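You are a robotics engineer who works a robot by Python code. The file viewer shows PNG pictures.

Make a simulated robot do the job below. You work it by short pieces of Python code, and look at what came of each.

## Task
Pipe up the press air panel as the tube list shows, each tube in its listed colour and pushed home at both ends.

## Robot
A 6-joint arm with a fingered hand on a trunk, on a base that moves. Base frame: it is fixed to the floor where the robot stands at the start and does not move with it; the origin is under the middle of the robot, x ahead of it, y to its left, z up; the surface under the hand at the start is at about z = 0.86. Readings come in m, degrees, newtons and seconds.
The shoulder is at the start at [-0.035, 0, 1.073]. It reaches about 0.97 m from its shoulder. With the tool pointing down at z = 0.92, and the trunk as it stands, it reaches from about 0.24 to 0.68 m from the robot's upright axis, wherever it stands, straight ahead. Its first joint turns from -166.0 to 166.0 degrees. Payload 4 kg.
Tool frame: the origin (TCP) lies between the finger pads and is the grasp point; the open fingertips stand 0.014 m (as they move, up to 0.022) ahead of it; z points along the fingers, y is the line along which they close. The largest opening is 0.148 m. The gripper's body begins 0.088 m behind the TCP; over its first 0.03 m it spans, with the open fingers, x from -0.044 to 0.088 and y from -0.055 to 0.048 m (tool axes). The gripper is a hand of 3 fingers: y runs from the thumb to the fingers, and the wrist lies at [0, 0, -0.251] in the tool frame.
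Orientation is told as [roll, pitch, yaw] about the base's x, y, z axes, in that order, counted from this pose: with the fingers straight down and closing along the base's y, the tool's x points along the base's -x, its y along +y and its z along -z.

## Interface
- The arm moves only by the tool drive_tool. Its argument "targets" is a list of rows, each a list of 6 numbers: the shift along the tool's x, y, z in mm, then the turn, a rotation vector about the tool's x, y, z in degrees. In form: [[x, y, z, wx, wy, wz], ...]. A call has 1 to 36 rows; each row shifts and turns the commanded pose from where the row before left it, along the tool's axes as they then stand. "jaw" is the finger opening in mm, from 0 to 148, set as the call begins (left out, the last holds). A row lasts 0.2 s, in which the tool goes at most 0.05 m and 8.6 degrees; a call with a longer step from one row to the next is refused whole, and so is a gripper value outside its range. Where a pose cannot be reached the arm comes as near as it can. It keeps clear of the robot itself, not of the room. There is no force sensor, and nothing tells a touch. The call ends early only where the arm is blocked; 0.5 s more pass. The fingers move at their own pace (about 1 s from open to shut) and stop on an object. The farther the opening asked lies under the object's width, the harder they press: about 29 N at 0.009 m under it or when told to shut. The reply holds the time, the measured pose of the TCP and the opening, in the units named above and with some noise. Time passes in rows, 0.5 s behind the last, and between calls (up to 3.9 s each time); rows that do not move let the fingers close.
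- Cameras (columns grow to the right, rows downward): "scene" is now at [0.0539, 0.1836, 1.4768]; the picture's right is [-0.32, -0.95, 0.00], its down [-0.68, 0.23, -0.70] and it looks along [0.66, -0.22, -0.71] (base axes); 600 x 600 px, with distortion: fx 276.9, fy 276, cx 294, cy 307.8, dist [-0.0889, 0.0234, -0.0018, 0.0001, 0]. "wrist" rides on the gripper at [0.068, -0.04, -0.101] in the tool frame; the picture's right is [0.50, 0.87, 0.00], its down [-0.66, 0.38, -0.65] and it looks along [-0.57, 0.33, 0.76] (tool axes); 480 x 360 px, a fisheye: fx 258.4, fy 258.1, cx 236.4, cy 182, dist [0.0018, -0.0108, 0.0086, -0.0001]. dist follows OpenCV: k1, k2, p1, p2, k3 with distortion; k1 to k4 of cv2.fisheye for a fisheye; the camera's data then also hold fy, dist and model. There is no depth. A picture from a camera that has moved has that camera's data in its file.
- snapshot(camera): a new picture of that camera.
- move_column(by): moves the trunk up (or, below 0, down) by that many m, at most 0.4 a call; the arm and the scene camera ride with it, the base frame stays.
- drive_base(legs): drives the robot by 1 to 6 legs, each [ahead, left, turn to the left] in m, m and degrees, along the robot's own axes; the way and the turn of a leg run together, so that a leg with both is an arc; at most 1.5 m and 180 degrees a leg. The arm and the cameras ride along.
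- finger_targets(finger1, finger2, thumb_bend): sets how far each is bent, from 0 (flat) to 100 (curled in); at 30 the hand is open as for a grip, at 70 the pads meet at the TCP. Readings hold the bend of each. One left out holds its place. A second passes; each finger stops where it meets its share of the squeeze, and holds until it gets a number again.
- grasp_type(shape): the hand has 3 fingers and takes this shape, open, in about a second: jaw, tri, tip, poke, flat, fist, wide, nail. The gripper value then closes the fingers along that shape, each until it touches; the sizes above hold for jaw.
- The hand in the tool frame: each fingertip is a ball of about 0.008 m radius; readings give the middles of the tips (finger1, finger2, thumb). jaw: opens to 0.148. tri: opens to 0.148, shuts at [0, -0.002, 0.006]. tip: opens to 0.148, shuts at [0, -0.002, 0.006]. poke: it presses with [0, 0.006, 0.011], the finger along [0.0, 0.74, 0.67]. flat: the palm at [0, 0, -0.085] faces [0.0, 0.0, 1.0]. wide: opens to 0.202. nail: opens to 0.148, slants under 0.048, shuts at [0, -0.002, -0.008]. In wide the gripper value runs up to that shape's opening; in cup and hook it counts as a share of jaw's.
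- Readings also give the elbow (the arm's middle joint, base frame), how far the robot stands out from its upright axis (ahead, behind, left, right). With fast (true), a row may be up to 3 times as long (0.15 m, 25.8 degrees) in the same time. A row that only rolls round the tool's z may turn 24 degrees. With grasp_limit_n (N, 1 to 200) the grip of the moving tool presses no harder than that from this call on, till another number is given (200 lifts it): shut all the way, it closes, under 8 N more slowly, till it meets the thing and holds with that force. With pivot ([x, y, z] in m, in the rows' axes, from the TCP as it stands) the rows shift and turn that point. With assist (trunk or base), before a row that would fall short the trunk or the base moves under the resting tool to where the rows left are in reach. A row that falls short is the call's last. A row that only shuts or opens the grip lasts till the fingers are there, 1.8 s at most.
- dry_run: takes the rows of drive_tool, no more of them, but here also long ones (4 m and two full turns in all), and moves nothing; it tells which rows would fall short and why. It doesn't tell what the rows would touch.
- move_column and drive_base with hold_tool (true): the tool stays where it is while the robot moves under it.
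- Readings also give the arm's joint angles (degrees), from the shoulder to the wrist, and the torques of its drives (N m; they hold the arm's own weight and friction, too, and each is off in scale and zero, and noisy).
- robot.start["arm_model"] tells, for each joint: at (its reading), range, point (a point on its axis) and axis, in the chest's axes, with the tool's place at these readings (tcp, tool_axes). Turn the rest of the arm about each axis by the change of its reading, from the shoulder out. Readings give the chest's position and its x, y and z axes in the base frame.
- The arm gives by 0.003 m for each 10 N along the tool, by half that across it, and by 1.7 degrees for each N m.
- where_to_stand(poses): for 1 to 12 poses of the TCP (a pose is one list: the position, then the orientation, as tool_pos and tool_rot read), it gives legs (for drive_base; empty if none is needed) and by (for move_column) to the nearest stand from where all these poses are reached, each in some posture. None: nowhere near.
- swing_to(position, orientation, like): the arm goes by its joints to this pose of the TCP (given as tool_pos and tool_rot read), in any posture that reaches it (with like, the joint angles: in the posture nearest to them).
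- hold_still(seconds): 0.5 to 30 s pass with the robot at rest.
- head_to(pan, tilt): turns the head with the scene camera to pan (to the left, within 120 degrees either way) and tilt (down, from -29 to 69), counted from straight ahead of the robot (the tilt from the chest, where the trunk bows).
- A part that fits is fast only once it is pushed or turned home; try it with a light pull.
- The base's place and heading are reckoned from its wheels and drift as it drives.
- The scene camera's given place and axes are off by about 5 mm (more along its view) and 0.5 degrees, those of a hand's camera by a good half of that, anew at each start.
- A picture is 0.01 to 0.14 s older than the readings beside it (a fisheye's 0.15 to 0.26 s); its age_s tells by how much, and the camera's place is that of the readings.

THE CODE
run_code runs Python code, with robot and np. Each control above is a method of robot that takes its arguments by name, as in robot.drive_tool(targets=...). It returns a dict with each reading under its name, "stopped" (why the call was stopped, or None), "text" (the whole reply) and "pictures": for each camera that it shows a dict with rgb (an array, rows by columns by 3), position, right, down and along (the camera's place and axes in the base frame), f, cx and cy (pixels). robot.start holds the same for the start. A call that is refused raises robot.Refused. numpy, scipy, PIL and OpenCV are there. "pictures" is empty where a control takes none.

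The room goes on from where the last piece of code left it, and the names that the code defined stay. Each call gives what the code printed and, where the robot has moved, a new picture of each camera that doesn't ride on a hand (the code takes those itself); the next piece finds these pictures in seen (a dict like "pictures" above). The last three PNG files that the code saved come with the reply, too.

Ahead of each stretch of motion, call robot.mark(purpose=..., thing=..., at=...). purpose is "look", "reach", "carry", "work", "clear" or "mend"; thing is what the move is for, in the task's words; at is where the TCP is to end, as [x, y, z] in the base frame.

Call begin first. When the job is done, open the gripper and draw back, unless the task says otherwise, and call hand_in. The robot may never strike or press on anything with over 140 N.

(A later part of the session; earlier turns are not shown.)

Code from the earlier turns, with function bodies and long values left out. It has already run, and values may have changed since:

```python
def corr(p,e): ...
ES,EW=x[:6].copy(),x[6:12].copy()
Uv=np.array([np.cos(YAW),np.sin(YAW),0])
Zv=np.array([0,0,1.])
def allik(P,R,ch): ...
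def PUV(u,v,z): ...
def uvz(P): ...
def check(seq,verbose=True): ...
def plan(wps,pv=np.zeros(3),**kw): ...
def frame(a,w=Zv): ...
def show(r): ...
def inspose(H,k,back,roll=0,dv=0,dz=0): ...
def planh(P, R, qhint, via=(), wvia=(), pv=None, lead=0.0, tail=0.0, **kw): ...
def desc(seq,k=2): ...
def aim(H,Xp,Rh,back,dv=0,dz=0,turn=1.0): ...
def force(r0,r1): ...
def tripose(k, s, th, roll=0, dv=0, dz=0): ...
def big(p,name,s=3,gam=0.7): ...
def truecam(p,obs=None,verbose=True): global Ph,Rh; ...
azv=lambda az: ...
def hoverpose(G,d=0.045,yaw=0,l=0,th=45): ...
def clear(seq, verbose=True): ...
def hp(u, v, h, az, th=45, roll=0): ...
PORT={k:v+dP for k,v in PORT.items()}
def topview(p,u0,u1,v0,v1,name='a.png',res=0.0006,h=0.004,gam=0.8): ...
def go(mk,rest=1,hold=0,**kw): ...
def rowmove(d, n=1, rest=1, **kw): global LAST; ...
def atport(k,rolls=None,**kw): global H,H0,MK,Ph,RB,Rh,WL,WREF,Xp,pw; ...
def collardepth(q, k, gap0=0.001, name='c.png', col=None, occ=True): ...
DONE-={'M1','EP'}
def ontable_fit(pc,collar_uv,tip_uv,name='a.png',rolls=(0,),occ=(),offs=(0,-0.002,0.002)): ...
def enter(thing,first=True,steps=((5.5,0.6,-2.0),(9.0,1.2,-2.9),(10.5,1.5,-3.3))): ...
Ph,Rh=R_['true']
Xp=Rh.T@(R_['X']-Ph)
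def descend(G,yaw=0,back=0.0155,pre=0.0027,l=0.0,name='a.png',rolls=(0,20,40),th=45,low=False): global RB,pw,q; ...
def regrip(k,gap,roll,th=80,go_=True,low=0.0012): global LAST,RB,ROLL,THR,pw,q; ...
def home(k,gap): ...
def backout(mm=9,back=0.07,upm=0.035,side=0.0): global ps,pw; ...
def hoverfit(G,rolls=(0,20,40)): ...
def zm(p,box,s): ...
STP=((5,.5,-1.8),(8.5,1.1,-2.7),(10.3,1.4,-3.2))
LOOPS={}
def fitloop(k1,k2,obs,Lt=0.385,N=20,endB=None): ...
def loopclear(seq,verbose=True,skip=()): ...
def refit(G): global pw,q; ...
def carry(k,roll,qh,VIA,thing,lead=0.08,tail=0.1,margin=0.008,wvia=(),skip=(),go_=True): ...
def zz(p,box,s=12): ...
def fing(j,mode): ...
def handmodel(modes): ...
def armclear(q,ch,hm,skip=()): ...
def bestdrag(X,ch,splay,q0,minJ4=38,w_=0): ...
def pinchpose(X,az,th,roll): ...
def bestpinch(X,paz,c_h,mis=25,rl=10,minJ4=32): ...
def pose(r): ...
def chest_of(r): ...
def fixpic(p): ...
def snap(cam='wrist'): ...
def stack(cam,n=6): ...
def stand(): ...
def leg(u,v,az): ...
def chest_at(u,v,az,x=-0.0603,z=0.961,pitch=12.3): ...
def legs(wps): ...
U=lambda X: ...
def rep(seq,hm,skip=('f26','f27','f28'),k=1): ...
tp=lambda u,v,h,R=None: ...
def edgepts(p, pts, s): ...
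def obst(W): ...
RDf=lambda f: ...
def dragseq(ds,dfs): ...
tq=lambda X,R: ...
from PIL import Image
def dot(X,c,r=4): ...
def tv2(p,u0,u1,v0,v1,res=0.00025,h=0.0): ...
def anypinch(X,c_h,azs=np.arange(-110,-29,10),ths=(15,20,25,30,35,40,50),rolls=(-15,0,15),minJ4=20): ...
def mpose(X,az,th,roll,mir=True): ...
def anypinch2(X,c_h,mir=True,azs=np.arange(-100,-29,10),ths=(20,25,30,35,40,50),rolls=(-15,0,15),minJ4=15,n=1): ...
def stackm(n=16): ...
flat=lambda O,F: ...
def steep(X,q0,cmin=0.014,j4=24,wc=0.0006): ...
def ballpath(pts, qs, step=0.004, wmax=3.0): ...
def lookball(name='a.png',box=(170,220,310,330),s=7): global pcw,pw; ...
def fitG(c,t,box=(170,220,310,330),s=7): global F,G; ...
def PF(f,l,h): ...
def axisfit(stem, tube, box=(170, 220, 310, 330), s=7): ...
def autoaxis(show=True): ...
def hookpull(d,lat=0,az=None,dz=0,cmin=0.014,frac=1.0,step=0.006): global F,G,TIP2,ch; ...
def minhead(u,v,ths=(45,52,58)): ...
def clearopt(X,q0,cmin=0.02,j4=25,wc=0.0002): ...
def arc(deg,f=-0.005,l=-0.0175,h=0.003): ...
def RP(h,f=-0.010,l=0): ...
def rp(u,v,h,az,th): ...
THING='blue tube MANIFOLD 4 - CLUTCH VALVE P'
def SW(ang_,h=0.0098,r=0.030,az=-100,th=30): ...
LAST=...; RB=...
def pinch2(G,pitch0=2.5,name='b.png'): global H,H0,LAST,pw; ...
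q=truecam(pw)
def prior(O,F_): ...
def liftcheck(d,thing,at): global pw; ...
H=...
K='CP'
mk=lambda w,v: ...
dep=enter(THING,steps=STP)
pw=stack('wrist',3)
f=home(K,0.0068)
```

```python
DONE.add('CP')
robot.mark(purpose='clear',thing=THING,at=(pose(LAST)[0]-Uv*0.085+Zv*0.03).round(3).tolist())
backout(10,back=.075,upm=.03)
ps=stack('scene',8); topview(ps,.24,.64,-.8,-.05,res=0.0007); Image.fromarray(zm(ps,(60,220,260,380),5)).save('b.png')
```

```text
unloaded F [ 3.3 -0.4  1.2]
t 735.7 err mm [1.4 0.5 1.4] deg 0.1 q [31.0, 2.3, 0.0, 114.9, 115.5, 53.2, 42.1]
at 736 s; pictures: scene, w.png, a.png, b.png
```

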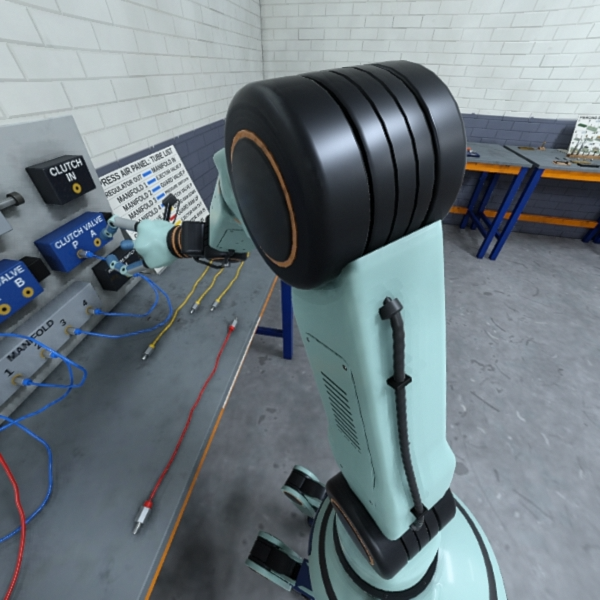

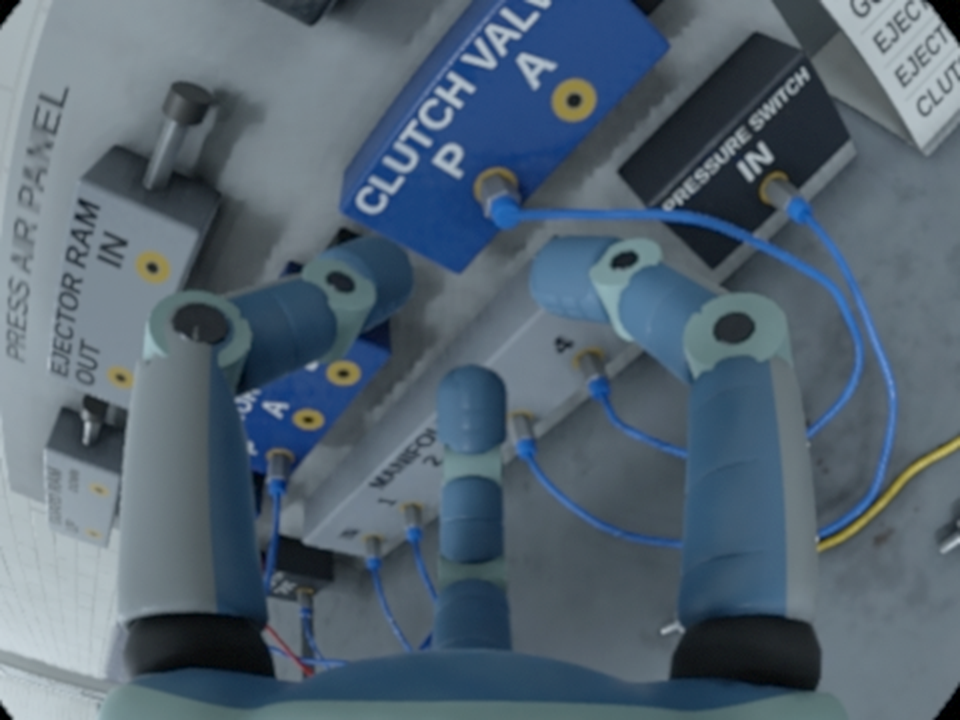

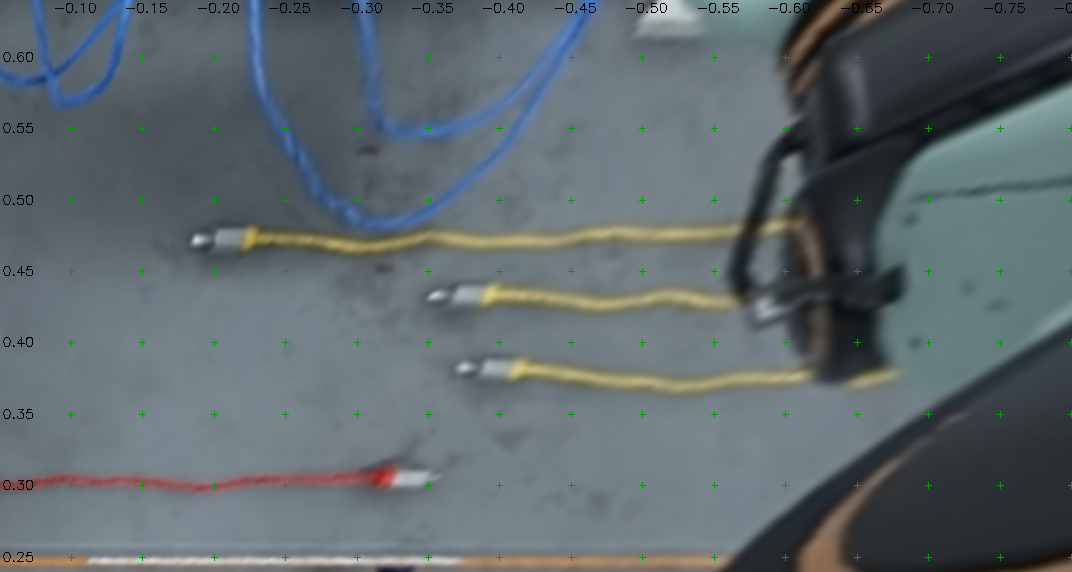

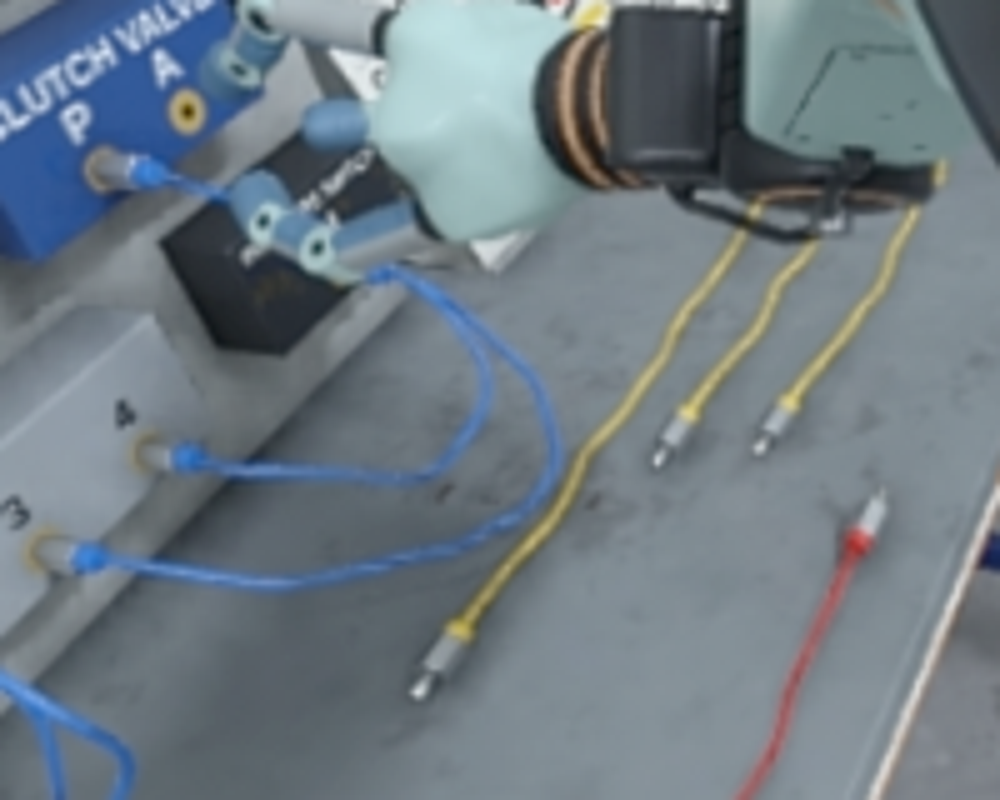

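```python
pc=corr(ps,ES); q=truecam(pw)
cs=np.array([(205,465),(300,470),(400,478),(440,470),(475,430),(490,380),(478,340),(440,300),(400,272)])/5+[60,220]
cw=np.array([(600,395),(620,425),(685,455),(810,435),(845,400),(858,350),(845,295),(800,258),(740,230),(680,216),(600,214),(520,214)])/2
X=fitloop('M4','CP',[(pc,cs),(q,cw)],Lt=.378,endB=PORT['CP']-Uv*0.028); print(np.array([uvz(x) for x in X[::2]]).round(3))
THING='yellow tube GUARD VALVE A - GUARD RAM DOWN'; COL='yellow'
G=ontable_fit(pc,(60+790/5,220+402/5),(60+758/5,220+455/5),rolls=(0,30)); print(allik(*hoverpose(G),chest_of(LAST)))
```

```text
rings ['EA', 'EB', 'CA', 'EO', 'EI'] true-read uvz mm [ 1.3 -0.9 -1.5] deg 0.37
[[ 0.59  -0.237  0.942]
 [ 0.556 -0.248  0.929]
 [ 0.534 -0.275  0.912]
 [ 0.504 -0.297  0.914]
 [ 0.484 -0.312  0.944]
 [ 0.49  -0.32   0.982]
 [ 0.485 -0.352  0.999]
 [ 0.513 -0.362  1.02 ]
 [ 0.542 -0.345  1.037]
 [ 0.568 -0.319  1.05 ]
 [ 0.593 -0.291  1.062]]
O uvz [ 0.3811 -0.3783  0.8682] az 84.9 init az 90.0 roll 31 rms 6.8
None
at 736 s; pictures: a.png
```

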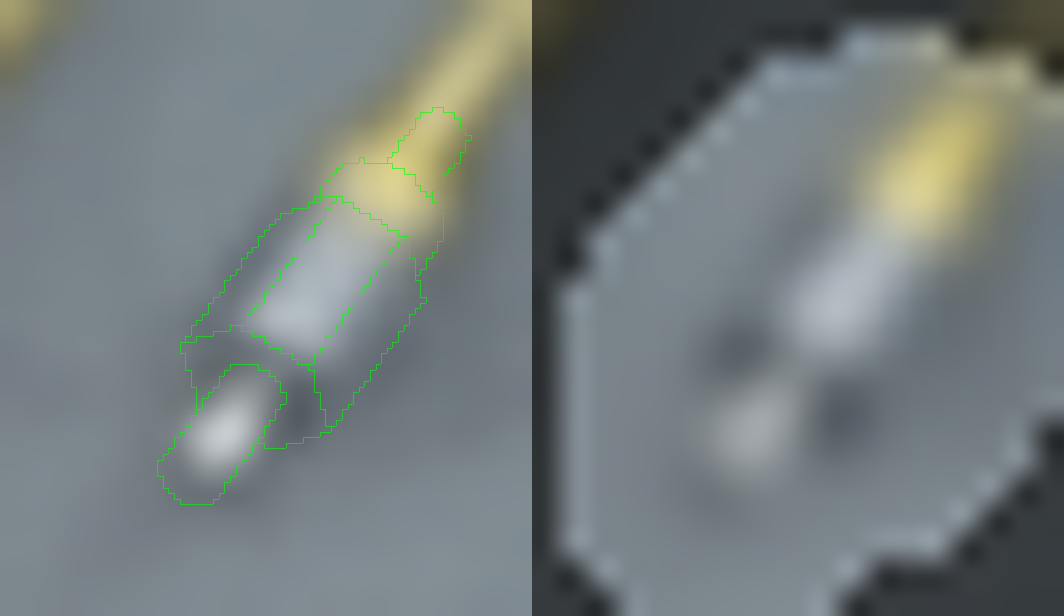

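```python
G['a']=azv(86); ch=chest_of(LAST)
for th in (45,41,38):
    print(th,allik(*hoverpose(G,0.035,th=th),ch),allik(*hoverpose(G,0,th=th),ch))
for ro in (-20,-10,0,10):
    print(ro,allik(*inspose(H,'GA',0.014,ro),ch),allik(*tripose('GA',0.035,80,ro),ch))
for ro in (-20,-10,0,10):
    print('GD',ro,allik(*inspose(H,'GD',0.014,ro),ch),allik(*tripose('GD',0.035,80,ro),ch))
```

```text
45 None [array([ 40.,  57.,  32.,  36., 117.,  41.]), array([  40.,   57.,   32., -144., -117., -139.])]
41 None [array([ 40.,  53.,  39.,  33., 112.,  39.]), array([  40.,   53.,   39., -147., -112., -141.])]
38 [array([ 41.,  56.,  26.,  33., 118.,  43.]), array([  41.,   56.,   26., -147., -118., -137.])] [array([ 39.,  50.,  43.,  31., 108.,  38.]), array([  39.,   50.,   43., -149., -108., -142.])]
-20 [array([ -42.,    8.,   87.,  -48.,   56., -142.]), array([-42.,   8.,  87., 132., -56.,  38.])] [array([-36.,   1., 124.,  34., -43., 129.]), array([ -36.,    1.,  124., -146.,   43.,  -51.])]
-10 [array([ -38.,    6.,   88.,  -37.,   49., -146.]), array([-38.,   6.,  88., 143., -49.,  34.])] [array([-35.,   1., 124.,  31., -41., 141.]), array([ -35.,    1.,  124., -149.,   41.,  -39.])]
0 [array([ -33.,    4.,   89.,  -23.,   44., -153.]), array([-33.,   4.,  89., 157., -44.,  27.])] [array([-34.,   0., 124.,  27., -39., 154.]), array([ -34.,    0.,  124., -153.,   39.,  -26.])]
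10 [array([ -28.,    2.,   91.,   -6.,   39., -163.]), array([-28.,   2.,  91., 174., -39.,  17.])] [array([-32.,  -0., 124.,  23., -38., 168.]), array([ -32.,   -0.,  124., -157.,   38.,  -12.])]
GD -20 [array([ -41.,    7.,   68.,  -40.,   69., -158.]), array([-41.,   7.,  68., 140., -69.,  22.])] [array([-33.,  -9., 114.,  51., -26., 108.]), array([ -33.,   -9.,  114., -129.,   26.,  -72.])]
GD -10 [array([ -36.,    5.,   68.,  -29.,   65., -161.]), array([-36.,   5.,  68., 151., -65.,  19.])] [array([-32., -10., 114.,  49., -23., 120.]), array([ -32.,  -10.,  114., -131.,   23.,  -60.])]
GD 0 [array([ -31.,    4.,   69.,  -16.,   62., -164.]), array([-31.,   4.,  69., 164., -62.,  16.])] [array([-31., -10., 114.,  44., -21., 134.]), array([ -31.,  -10.,  114., -136.,   21.,  -46.])]
GD 10 [array([ -25.,    2.,   70.,   -2.,   59., -168.]), array([-25.,   2.,  70., 178., -59.,  12.])] [array([-30., -10., 114.,  36., -19., 151.]), array([ -30.,  -10.,  114., -144.,   19.,  -29.])]
at 736 s; pictures: none, as the robot has not moved
```

```python
def gohover(G,P,R,qh,VIA,thing,lead=0.05,wvia=(),go_=True,jaw=34,purpose='reach',th=45,margin=0.012,tail=0.0):
    global LAST,RB,pw,q,mk
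    mk=lambda w,v: planh(P,R,np.array(qh,float),via=VIA,lead=lead,wvia=wvia,tail=tail,w=w,v=v)
    sq=mk(7.5,0.04); ok=check(sq); c=clear(sq); m=loopclear(sq); print('loops',round(m,3))
    if not go_: desc(sq); return
    if not(ok and c>0.004 and m>margin): print('NOT RUN'); return
    robot.mark(purpose=purpose,thing=thing,at=hoverpose(G,0,th=th)[0].round(3).tolist())
    go(mk,rest=0,**({'jaw':jaw} if jaw else {})); LAST=robot.finger_targets(finger1=63,finger2=63,thumb_bend=100); RB=LAST
    pw=stack('wrist',8); big(pw,'w.png',2); q=truecam(pw); return True
P,R=hoverpose(G,0.012,th=37); P=P+Zv*0.026; qh=allik(P,R,ch)[0]; print(qh, loopclear([hoverpose(G,0,th=37)]))
VIA=[PUV(.44,-.31,1.08),PUV(.385,-.37,.99)]
gohover(G,P,R,qh,VIA,THING,go_=False,th=37)
```

```text
[ 40.  50.  37.  31. 113.  41.] 0.04996093663512543
rows 15 ok True ikerr 0.0 qend [ 40.  50.  37.  31. 113.  41.] min [31.  0. 37. 31. 53. 41.] max [ 51.  50. 117. 116. 113.  42.] step [5. 5. 8. 9. 6. 0.] zmin 0.8986 umax 0.5103
panel clearance mm 126.6 (0, 't2')
loops 0.06
[ 0.502 -0.289  1.085] az 5 el 34 roll -8
[ 0.453 -0.303  1.082] az 17 el 29 roll -15
[ 0.42  -0.326  1.066] az 31 el 21 roll -20
[ 0.396 -0.351  1.027] az 43 el 14 roll -18
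[ 0.385 -0.37   0.99 ] az 55 el 7 roll -15
[ 0.381 -0.383  0.96 ] az 68 el 1 roll -11
[ 0.379 -0.393  0.926] az 80 el -5 roll -4
[ 0.38  -0.397  0.908] az 86 el -8 roll 0
[ 0.38  -0.397  0.908] az 86 el -8 roll 0
at 736 s; pictures: none, as the robot has not moved
```

```python
if gohover(G,P,R,qh,VIA,THING,th=37,jaw=None): G=hoverfit(G)
```

```text
rows 15 ok True ikerr 0.0 qend [ 40.  50.  37.  31. 113.  41.] min [31.  0. 37. 31. 53. 41.] max [ 51.  50. 117. 116. 113.  42.] step [5. 5. 8. 9. 6. 0.] zmin 0.8986 umax 0.5103
panel clearance mm 126.6 (0, 't2')
loops 0.06
t 739.1 err mm [0.1 1.3 0.4] deg 0.15 q [39.4, 49.9, 0.0, 37.1, 31.0, 112.8, 41.0]
rings [] true-read uvz mm [-0.7  1.2 -1.8] deg 0.16
O uvz [ 0.3819 -0.3788  0.8684] az 85.0 init az 86.0 roll 26 rms 2.9
tips in plug frame (fwd,left,up) [[-18.8, -17.0, 36.9], [-18.3, 19.4, 37.1]] hand yaw vs plug 0.9
at 740 s; pictures: scene, w.png, a.png
```

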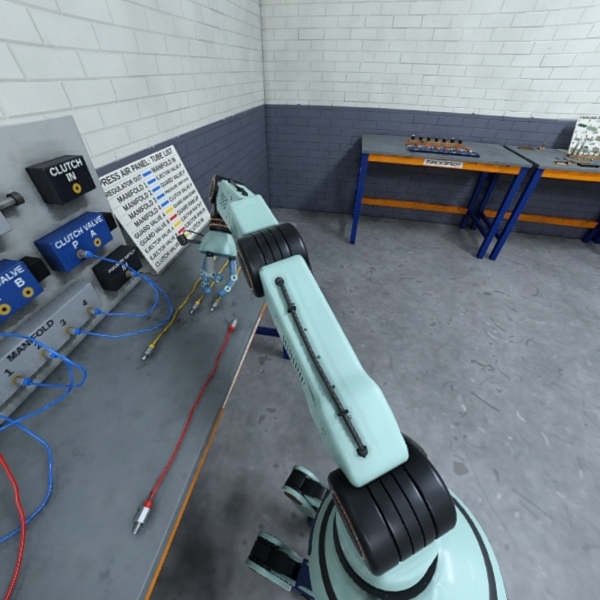

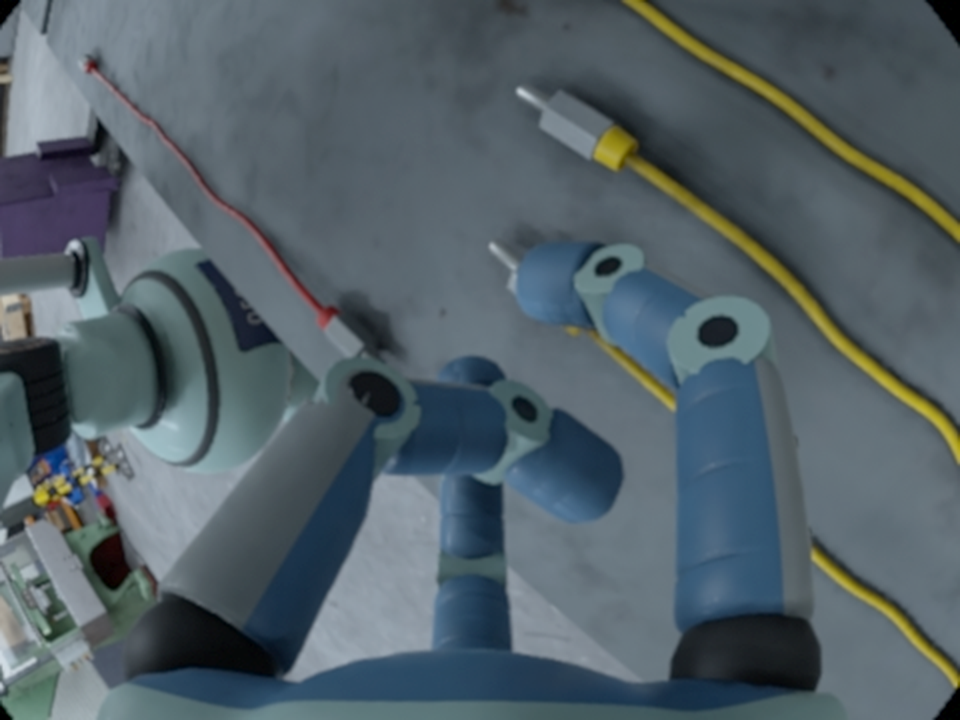

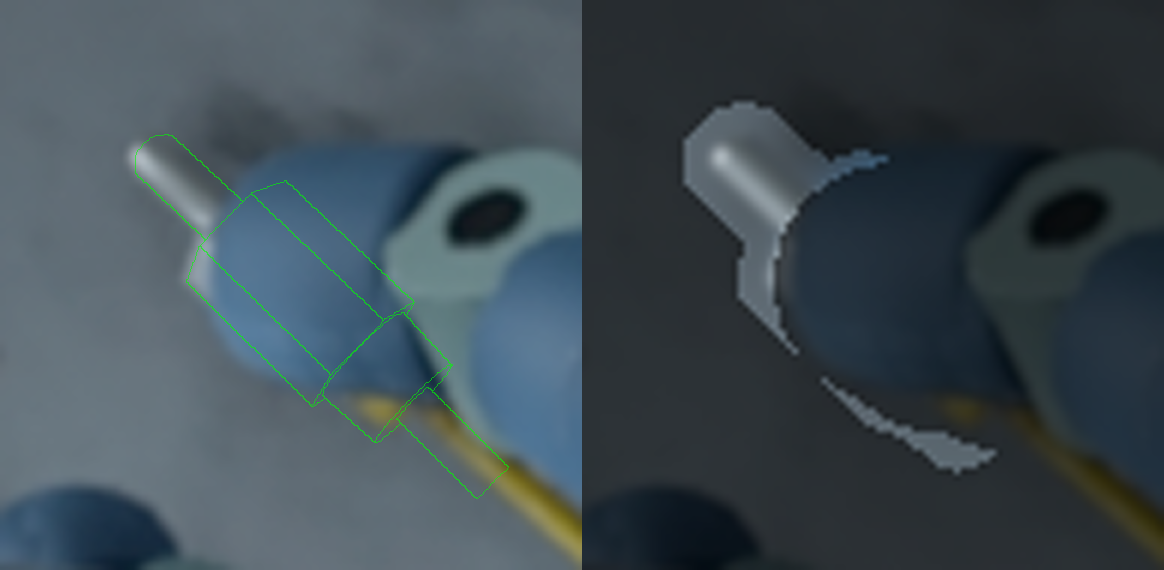

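```python
def pick2(G,th=45,pre=0.0047,back=0.0148,rolls=(0,20,40),low=False):
    G,t,f=descend(G,pre=pre,rolls=rolls,back=back,th=th,low=low); c=t[:2].mean(0)
    good=lambda: abs(c[1])<1.8 and -17<c[0]<-12.8 and -13.5<f[2]<-7.5 and abs(t[0,2]-t[1,2])<1.8
    if not good() and abs(c[1])<3.5 and -20<c[0]<-10 and f[2]>-11:
        F=frame(G['a']); rowmove((F[:,0]*(-15-c[0])-F[:,1]*c[1]-Zv*np.clip((9.5+f[2])*0.37,0,3.2))*1e-3,rest=1); f=force(RB,LAST); print('trimmed',f); G,t=refit(G); c=t[:2].mean(0)
    if good(): pinch2(G,pitch0=2.5+(45-th)*0.85)
    else: print('NOT CLOSED')
    return G
G['a']=azv(87); G=pick2(G,th=37)
```

```text
t 742.5 err mm [-0.3  0.4  2.8] deg 0.26 q [38.6, 50.3, 0.0, 42.4, 29.8, 107.6, 37.8]
bench force [-0.7 -0.5 -8.7]
rings [] true-read uvz mm [-1.  -0.5 -0.1] deg 0.18
O uvz [ 0.3809 -0.3781  0.868 ] az 87.3 init az 87.0 roll 31 rms 7.1
tips in plug frame (fwd,left,up) [[-16.3, -18.3, 1.2], [-16.8, 16.4, 1.4]] hand yaw vs plug -0.6
743.3 fingers [66.0, 66.0, 100.0] [[0.0139, 0.0064, 0.0067], [-0.0137, 0.0058, 0.0058], [0.0008, 0.0279, -0.0378]] 0.0367
744.2 fingers [68.0, 68.0, 100.0] [[0.0126, 0.0026, 0.0055], [-0.0128, 0.0028, 0.0057], [-0.0004, 0.0286, -0.0378]] 0.0383
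pitch before 7.3 F [-0.  -0.1  0.6]
pinch in plug frame mm [-16.1   0.1   1.1] yaw,pitch [1.5 9.5] roll 24 tip(G) [33.4  0.8  7.9] rms 8.01
at 744 s; pictures: scene, a.png, b.png
```

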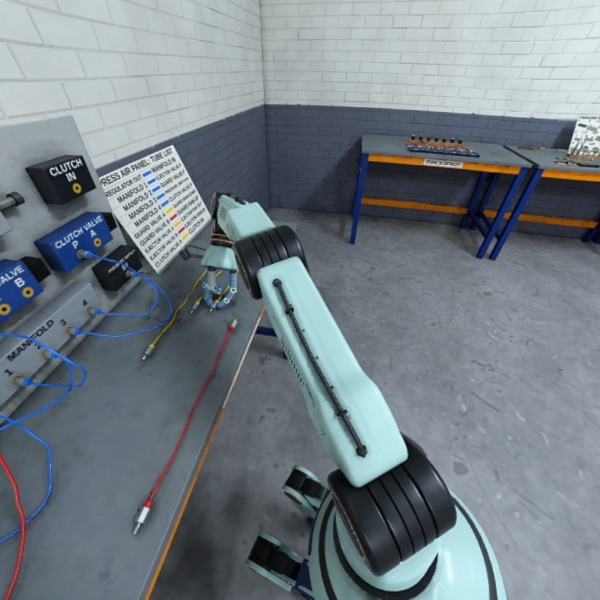

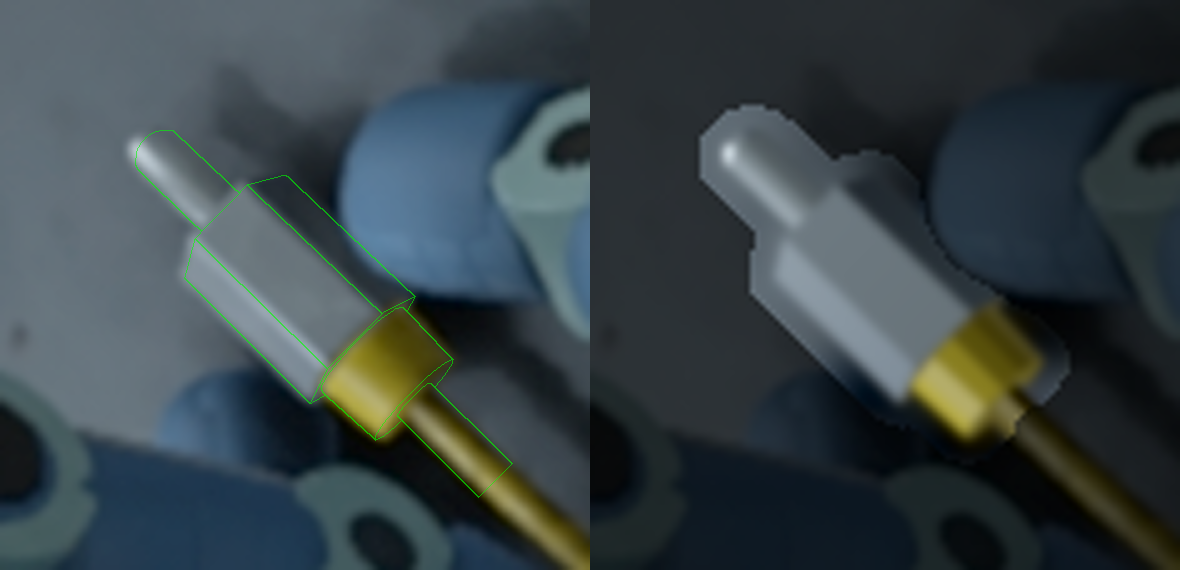

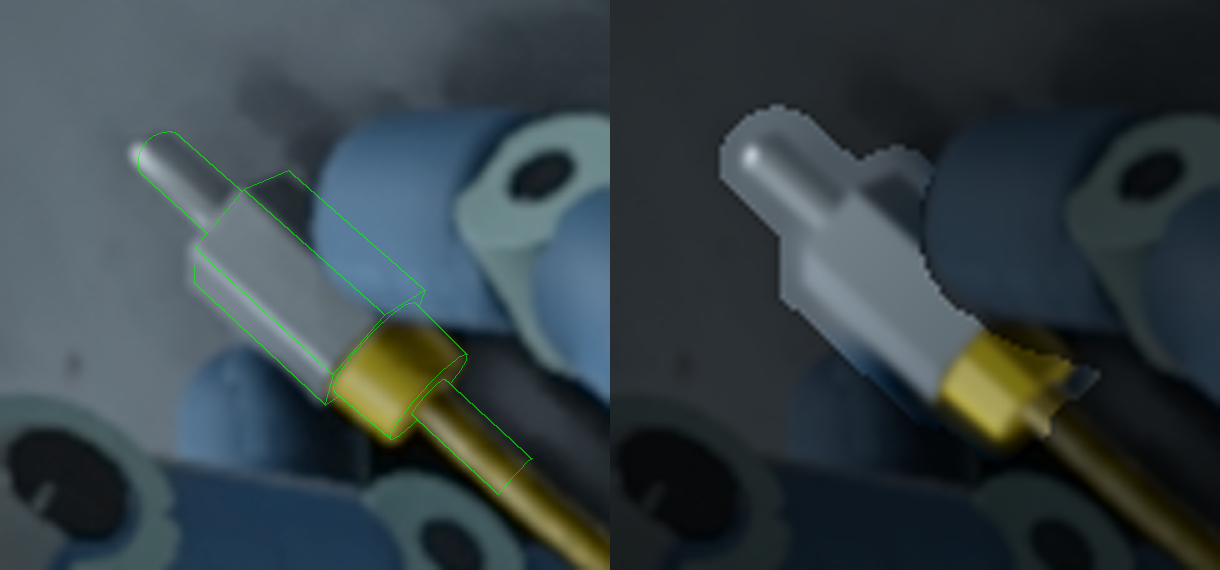

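```python
ok=liftcheck(Zv*0.025+azv(90)*0.03,THING,inspose(H,'GA',0.014,-10)[0])
COLP=H['O']-H['a']*0.028
W1=[hp(.372,-.27,.12,88,40),hp(.355,-.10,.20,88,42),hp(.358,.06,.24,85,43),hp(.365,.185,.25,70,43)]
s1=plan(W1,COLP,w=7,v=0.036); ch=chest_of(LAST); print([allik(P,R,ch)[0] for P,R in W1]); check(s1); loopclear(s1)
print(allik(*inspose(H,'GA',0.014,-10),ch))
```

```text
tips [[0.0126, 0.0026, 0.0055], [-0.0128, 0.0028, 0.0057]] dist 25.4
[array([ 33.,  26.,  71.,  32., 105.,  40.]), array([ 22.,   3.,  92.,  37., 101.,  51.]), array([ -0., -10., 101.,  42.,  88.,  72.]), array([-26., -17., 108.,  37.,  61., 104.])]
rows 19 ok True ikerr 0.0 qend [-26. -17. 108.  37.  61. 104.] min [-26. -17.  53.  30.  61.  37.] max [ 37.  43. 108.  42. 105. 104.] step [8. 5. 5. 2. 8. 9.] zmin 0.8914 umax 0.4775
loop M4-CP 26 mm (0, 'cam', [0.495, -0.362, 1.008])
[array([ -38.,    6.,   88.,  -36.,   50., -146.]), array([-38.,   6.,  88., 144., -50.,  34.])]
at 745 s; pictures: scene
```

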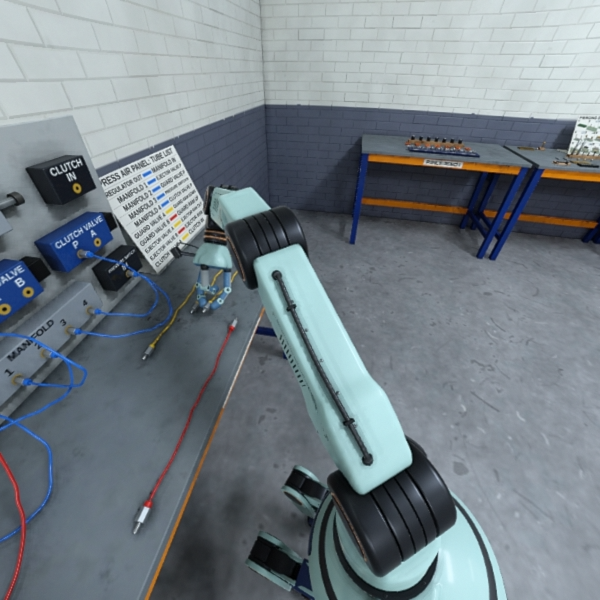

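```python
W1[-1]=hp(.368,.19,.25,60,45)
go(lambda w,v: plan(W1,COLP,w=w,v=v*0.9),rest=0); show(LAST)
ps=stack('scene',6); topview(ps,.24,.60,-.3,.25,res=0.0006)
```

```text
t 749.7 err mm [-3.5 -1.2 -2. ] deg 0.57 q [-29.2, -20.8, 0.0, 113.1, 35.6, 51.2, 113.2]
749.7 fingers [68.0, 68.0, 100.0] [[0.0133, 0.002, 0.0049], [-0.0128, 0.0028, 0.0057], [0.0007, 0.0289, -0.0389]] 0.0379
at 750 s; pictures: scene, a.png
```

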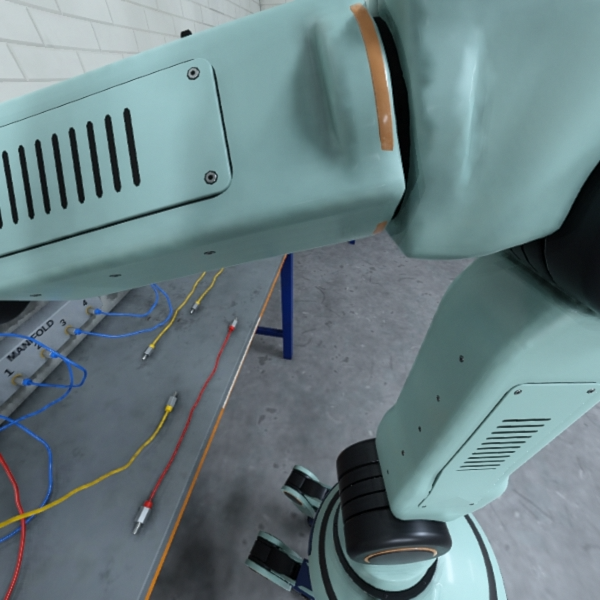

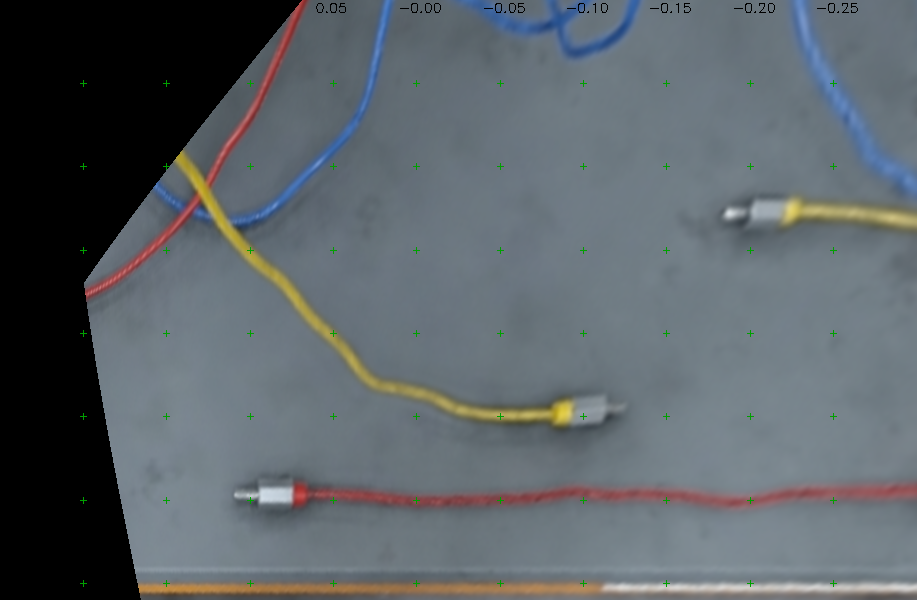

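```python
VIA=[PUV(.395,.235,1.115),PUV(.47,.19,1.11),PUV(.535,.115,1.08)]
carry('GA',-10,[-38,6,88,144,-50,34],VIA,THING,go_=False,lead=0.05,tail=0.1)
```

```text
[array([ -38.,    6.,   87.,  -36.,   50., -146.]), array([-38.,   6.,  87., 144., -50.,  34.])]
[0.371 0.204 1.109] az 61 el 0 roll 0
[0.389 0.233 1.115] az 59 el 10 roll -2
[0.414 0.226 1.114] az 49 el 18 roll -5
[0.456 0.2   1.111] az 36 el 20 roll -7
[0.489 0.169 1.105] az 23 el 17 roll -9
[0.512 0.135 1.092] az 12 el 9 roll -10
[0.537 0.114 1.079] az 3 el -1 roll -11
[0.566 0.104 1.064] az -3 el -9 roll -10
[0.573 0.102 1.06 ] az -3 el -9 roll -10
rows 16 ok True ikerr 0.0 qend [-38.   6.  87. 144. -50.  34.] min [-42. -22.  87.  36. -50.  34.] max [-29.   6. 126. 144.  51. 113.] step [ 2.  5.  8. 13.  9. 10.] zmin 1.0475 umax 0.5851
panel clearance mm 36.0 (15, 'f21')
loop M2-GP -2 mm (15, 'f2', [0.555, 0.135, 1.054])
loops -0.002
at 750 s; pictures: none, as the robot has not moved
```

```python
print(np.array([uvz(x) for x in LOOPS['M2-GP'][::4]]).round(3))
for ro in (-10,-5,0,3):
    print(ro,allik(*inspose(H,'GA',0.014,ro),ch)[1],round(loopclear([inspose(H,'GA',b,ro) for b in (0.03,0.014,-0.007)],False),4),'tri',allik(*tripose('GA',0.035,80,ro),ch)[0],round(loopclear([tripose('GA',b,80,ro) for b in (0.045,0.03)],False),4))
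pw=stack('wrist',4); big(pw,'w.png',2)
```

```text
[[ 0.59  -0.107  0.942]
 [ 0.565 -0.1    0.942]
 [ 0.542 -0.089  0.942]
 [ 0.521 -0.073  0.944]
 [ 0.504 -0.054  0.948]
 [ 0.492 -0.032  0.956]
 [ 0.486 -0.01   0.968]
 [ 0.487  0.013  0.981]
 [ 0.491  0.035  0.994]
 [ 0.497  0.057  1.006]
 [ 0.505  0.08   1.017]
 [ 0.516  0.1    1.029]
 [ 0.531  0.118  1.04 ]
 [ 0.55   0.132  1.051]
 [ 0.572  0.144  1.06 ]]
-10 [-38.   6.  88. 144. -50.  34.] -0.0028 tri [-35.   1. 124.  31. -41. 142.] -0.0042
-5 [-36.   5.  88. 150. -47.  31.] 0.0 tri [-34.   1. 124.  29. -40. 148.] -0.0051
0 [-33.   4.  89. 157. -44.  27.] 0.002 tri [-33.   1. 124.  27. -39. 154.] -0.006
3 [-32.   4.  89. 162. -43.  24.] 0.0029 tri [-33.   0. 124.  26. -39. 158.] -0.0064
at 753 s; pictures: w.png
```

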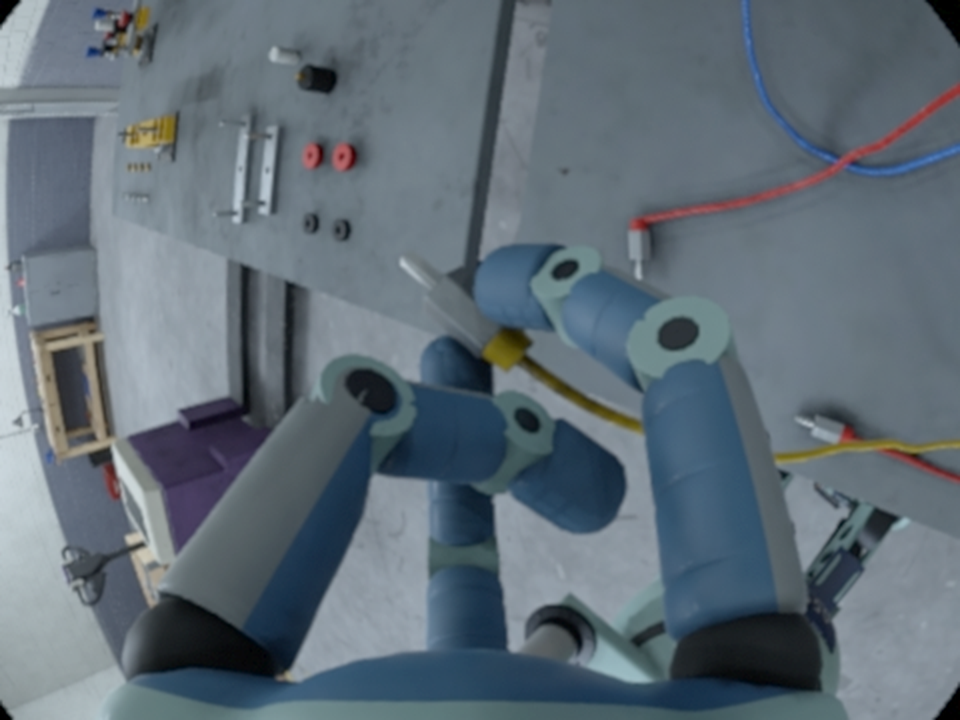

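```python
VIA=[PUV(.395,.235,1.115),PUV(.47,.19,1.12),PUV(.54,.11,1.09)]
K='GA'; ROLL=-4; P,R=inspose(H,K,0.014,ROLL)
mk=lambda w,v: planh(P,R,np.array([-36,5,88,151,-47,30.]),via=VIA,lead=0.05,tail=0.1,w=w,v=v*0.85)
sq=mk(7.5,0.04); ok=check(sq); c=clear(sq); loopclear(sq)
if ok and c>0.01:
    go(mk,rest=2); e=atport(K,rolls=(12,24,36),pitch0=9,sp=2.5,yaw0=2,sy=1.5)
```

```text
rows 16 ok True ikerr 0.0002 qend [-35.   5.  88. 152. -46.  30.] min [-40. -22.  88.  36. -46.  30.] max [-29.   5. 125. 152.  51. 113.] step [ 2.  5.  8. 12.  9.  9.] zmin 1.0493 umax 0.5851
panel clearance mm 36.0 (15, 'f21')
loop M2-GP 0 mm (15, 'f2', [0.561, 0.138, 1.056])
t 756.2 err mm [ 0.1 -1.6 -0.1] deg 0.41 q [-35.0, 4.9, 0.0, 88.0, 151.6, -46.7, 30.0]
756.2 fingers [68.0, 68.0, 100.0] [[0.0133, 0.002, 0.0049], [-0.0128, 0.0028, 0.0057], [0.0005, 0.029, -0.0378]] 0.0377
pinch in plug frame mm [-15.7   0.3   1.7] yaw,pitch [ 0.9 13.3] roll 23 tip(G) [32.9 -0.1  9.7] rms 5.27
  GA [ 0.5 -0.9] q 0.053 r 9.77 True
rings ['GA'] cam shift uvz mm [ 0.4 -0.1  0.2] res px [-0.01 -0.01]
tip-port uvz mm [-14.2  -4.2   0.5] yaw,pitch [-0.8  3.7]
patches ['GA', 'GPl', 'GAl', 'GBl', 't0', 't1', 't2', 't3', 't4', 't5', 't6']
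at 756 s; pictures: scene, b.png, w.png
```

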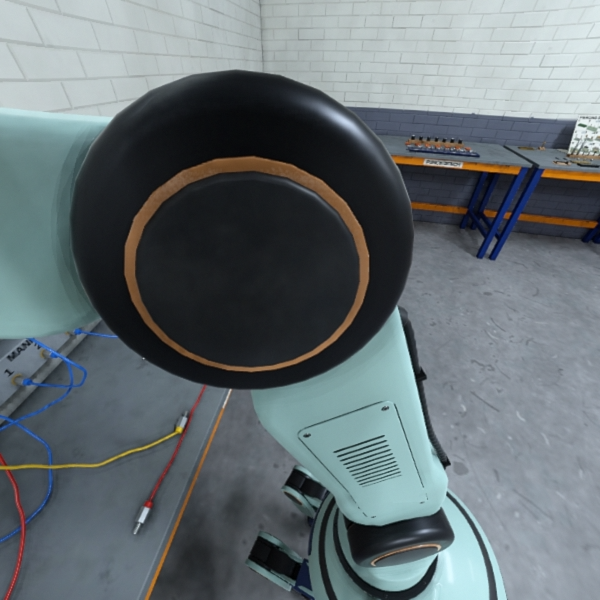

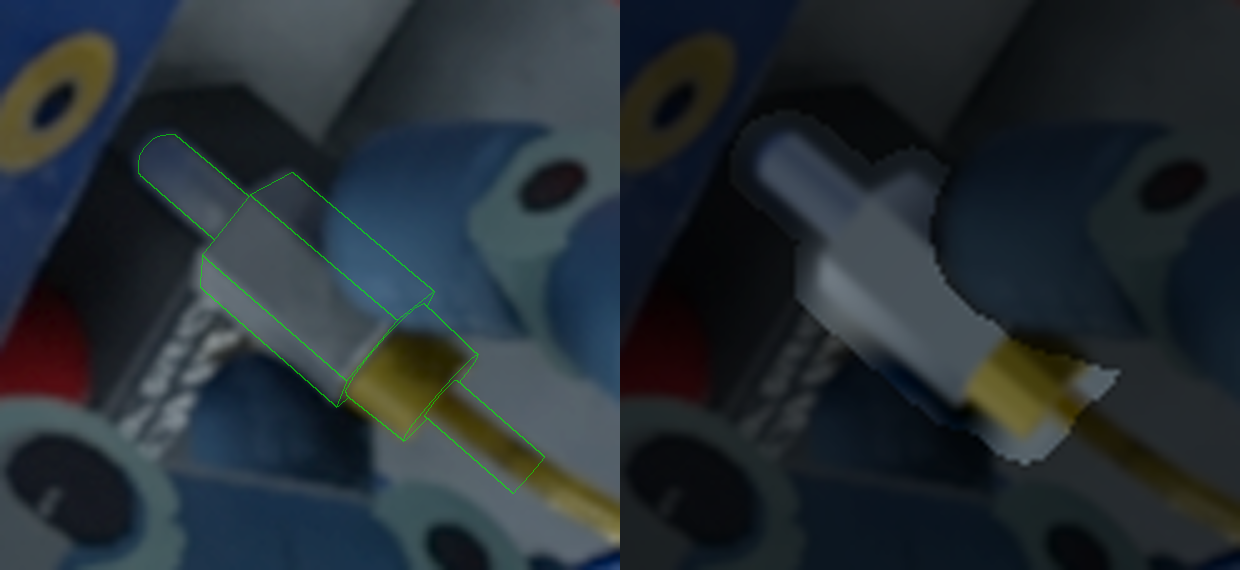

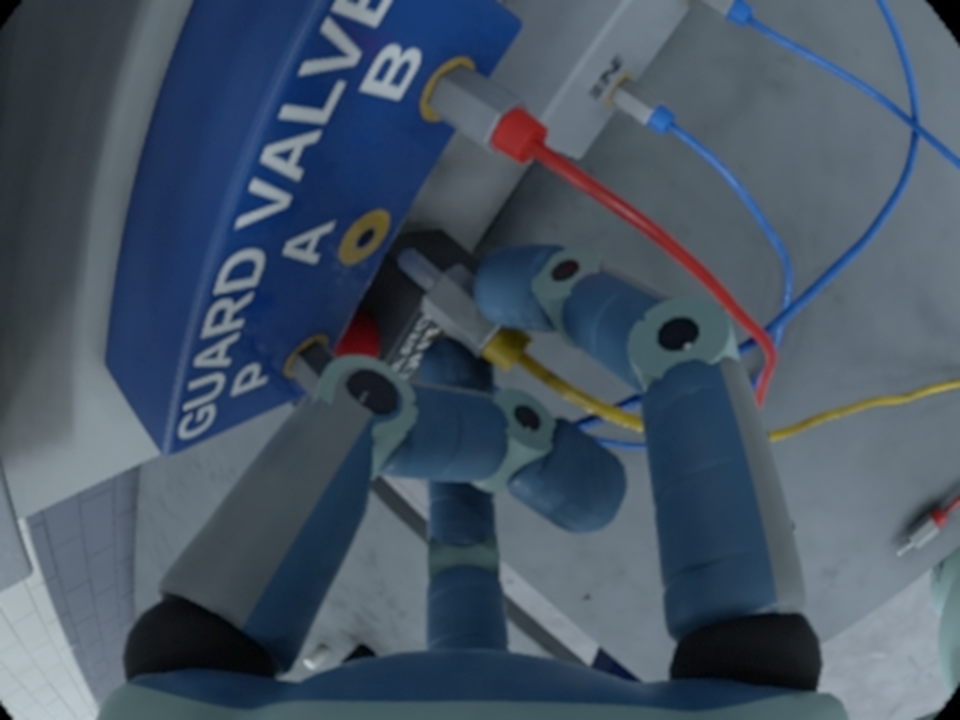

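```python
print(clear([aim(H,Xp,Rh,-0.009)]),allik(*aim(H,Xp,Rh,-0.009),chest_of(LAST)))
dep=enter(THING,steps=STP); print(dep)
```

```text
panel clearance mm 9.5 (0, 'f21')
0.009531073381876531 [array([ -34.,   10.,   78.,  -23.,   53., -156.]), array([-34.,  10.,  78., 157., -53.,  24.])]
t 757.4 err mm [ 0.3  0.8 -1. ] deg 0.38 q [-34.2, 9.1, 0.0, 80.3, 156.4, -52.0, 24.3]
mouth hand [0.9 0.4 0.3] collar shift fwd,side [-0.1 -0.2] cc 0.977 depth 0.7 F [-0.5  0.3  1.5]
t 758.5 err mm [-2.1  0.2  0.8] deg 0.14 q [-34.0, 9.6, 0.0, 79.3, 156.7, -52.3, 23.8]
5 hand [ 5.4 -0.2  1.6] collar shift fwd,side [-1.6 -0.9] cc 0.98 depth 3.8 F [0.9 0.  1.6]
t 759.4 err mm [ 0.5 -0.7  0.8] deg 0.1 q [-33.9, 10.1, 0.0, 78.7, 156.8, -52.5, 23.7]
8.5 hand [7.9 0.2 1. ] collar shift fwd,side [-1.7 -1. ] cc 0.973 depth 6.2 F [ 2.1 -0.5  0.1]
t 760.9 err mm [-0.1 -0.  -0.2] deg 0.0 q [-33.9, 10.5, 0.0, 78.0, 157.0, -52.8, 23.5]
10.3 hand [9.3 0.1 1.8] collar shift fwd,side [-2.2 -1.1] cc 0.965 depth 7.1 F [ 3.5 -0.   0.9]
7.11850560420606
at 761 s; pictures: scene, a.png
```

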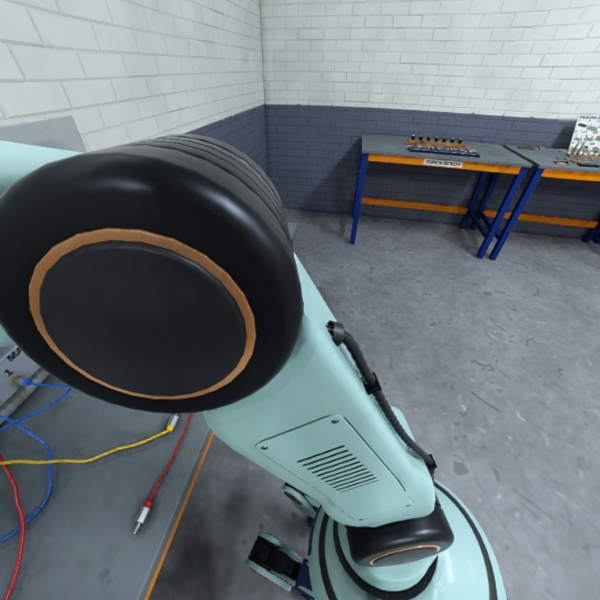

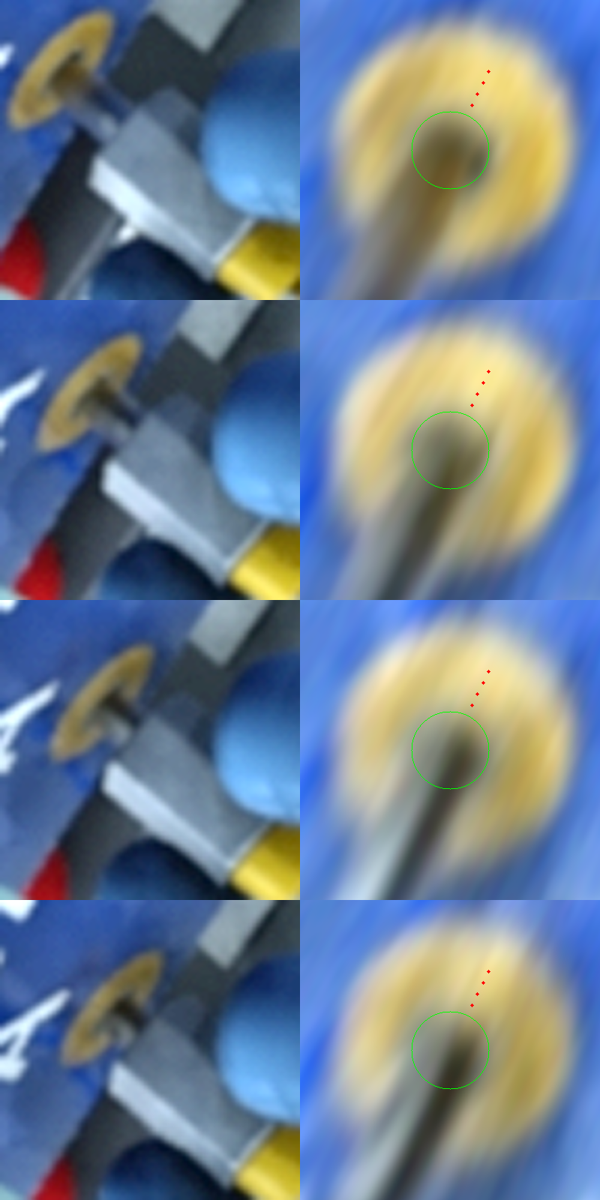

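```python
regrip(K,0.007,-6,th=80); pw=stack('wrist',3); big(pw,'w.png',2)
```

```text
t 764.9 err mm [-0.7 -1.1  0.4] deg 0.32 q [-34.6, 0.6, 0.0, 123.8, 30.4, -39.9, 146.0]
rings ['GU'] true-read uvz mm [ 0.6 -1.4 -1.4] deg 0.24
P3 [-36.7  -0.4  -2.1]
at 765 s; pictures: scene, c.png, w.png
```

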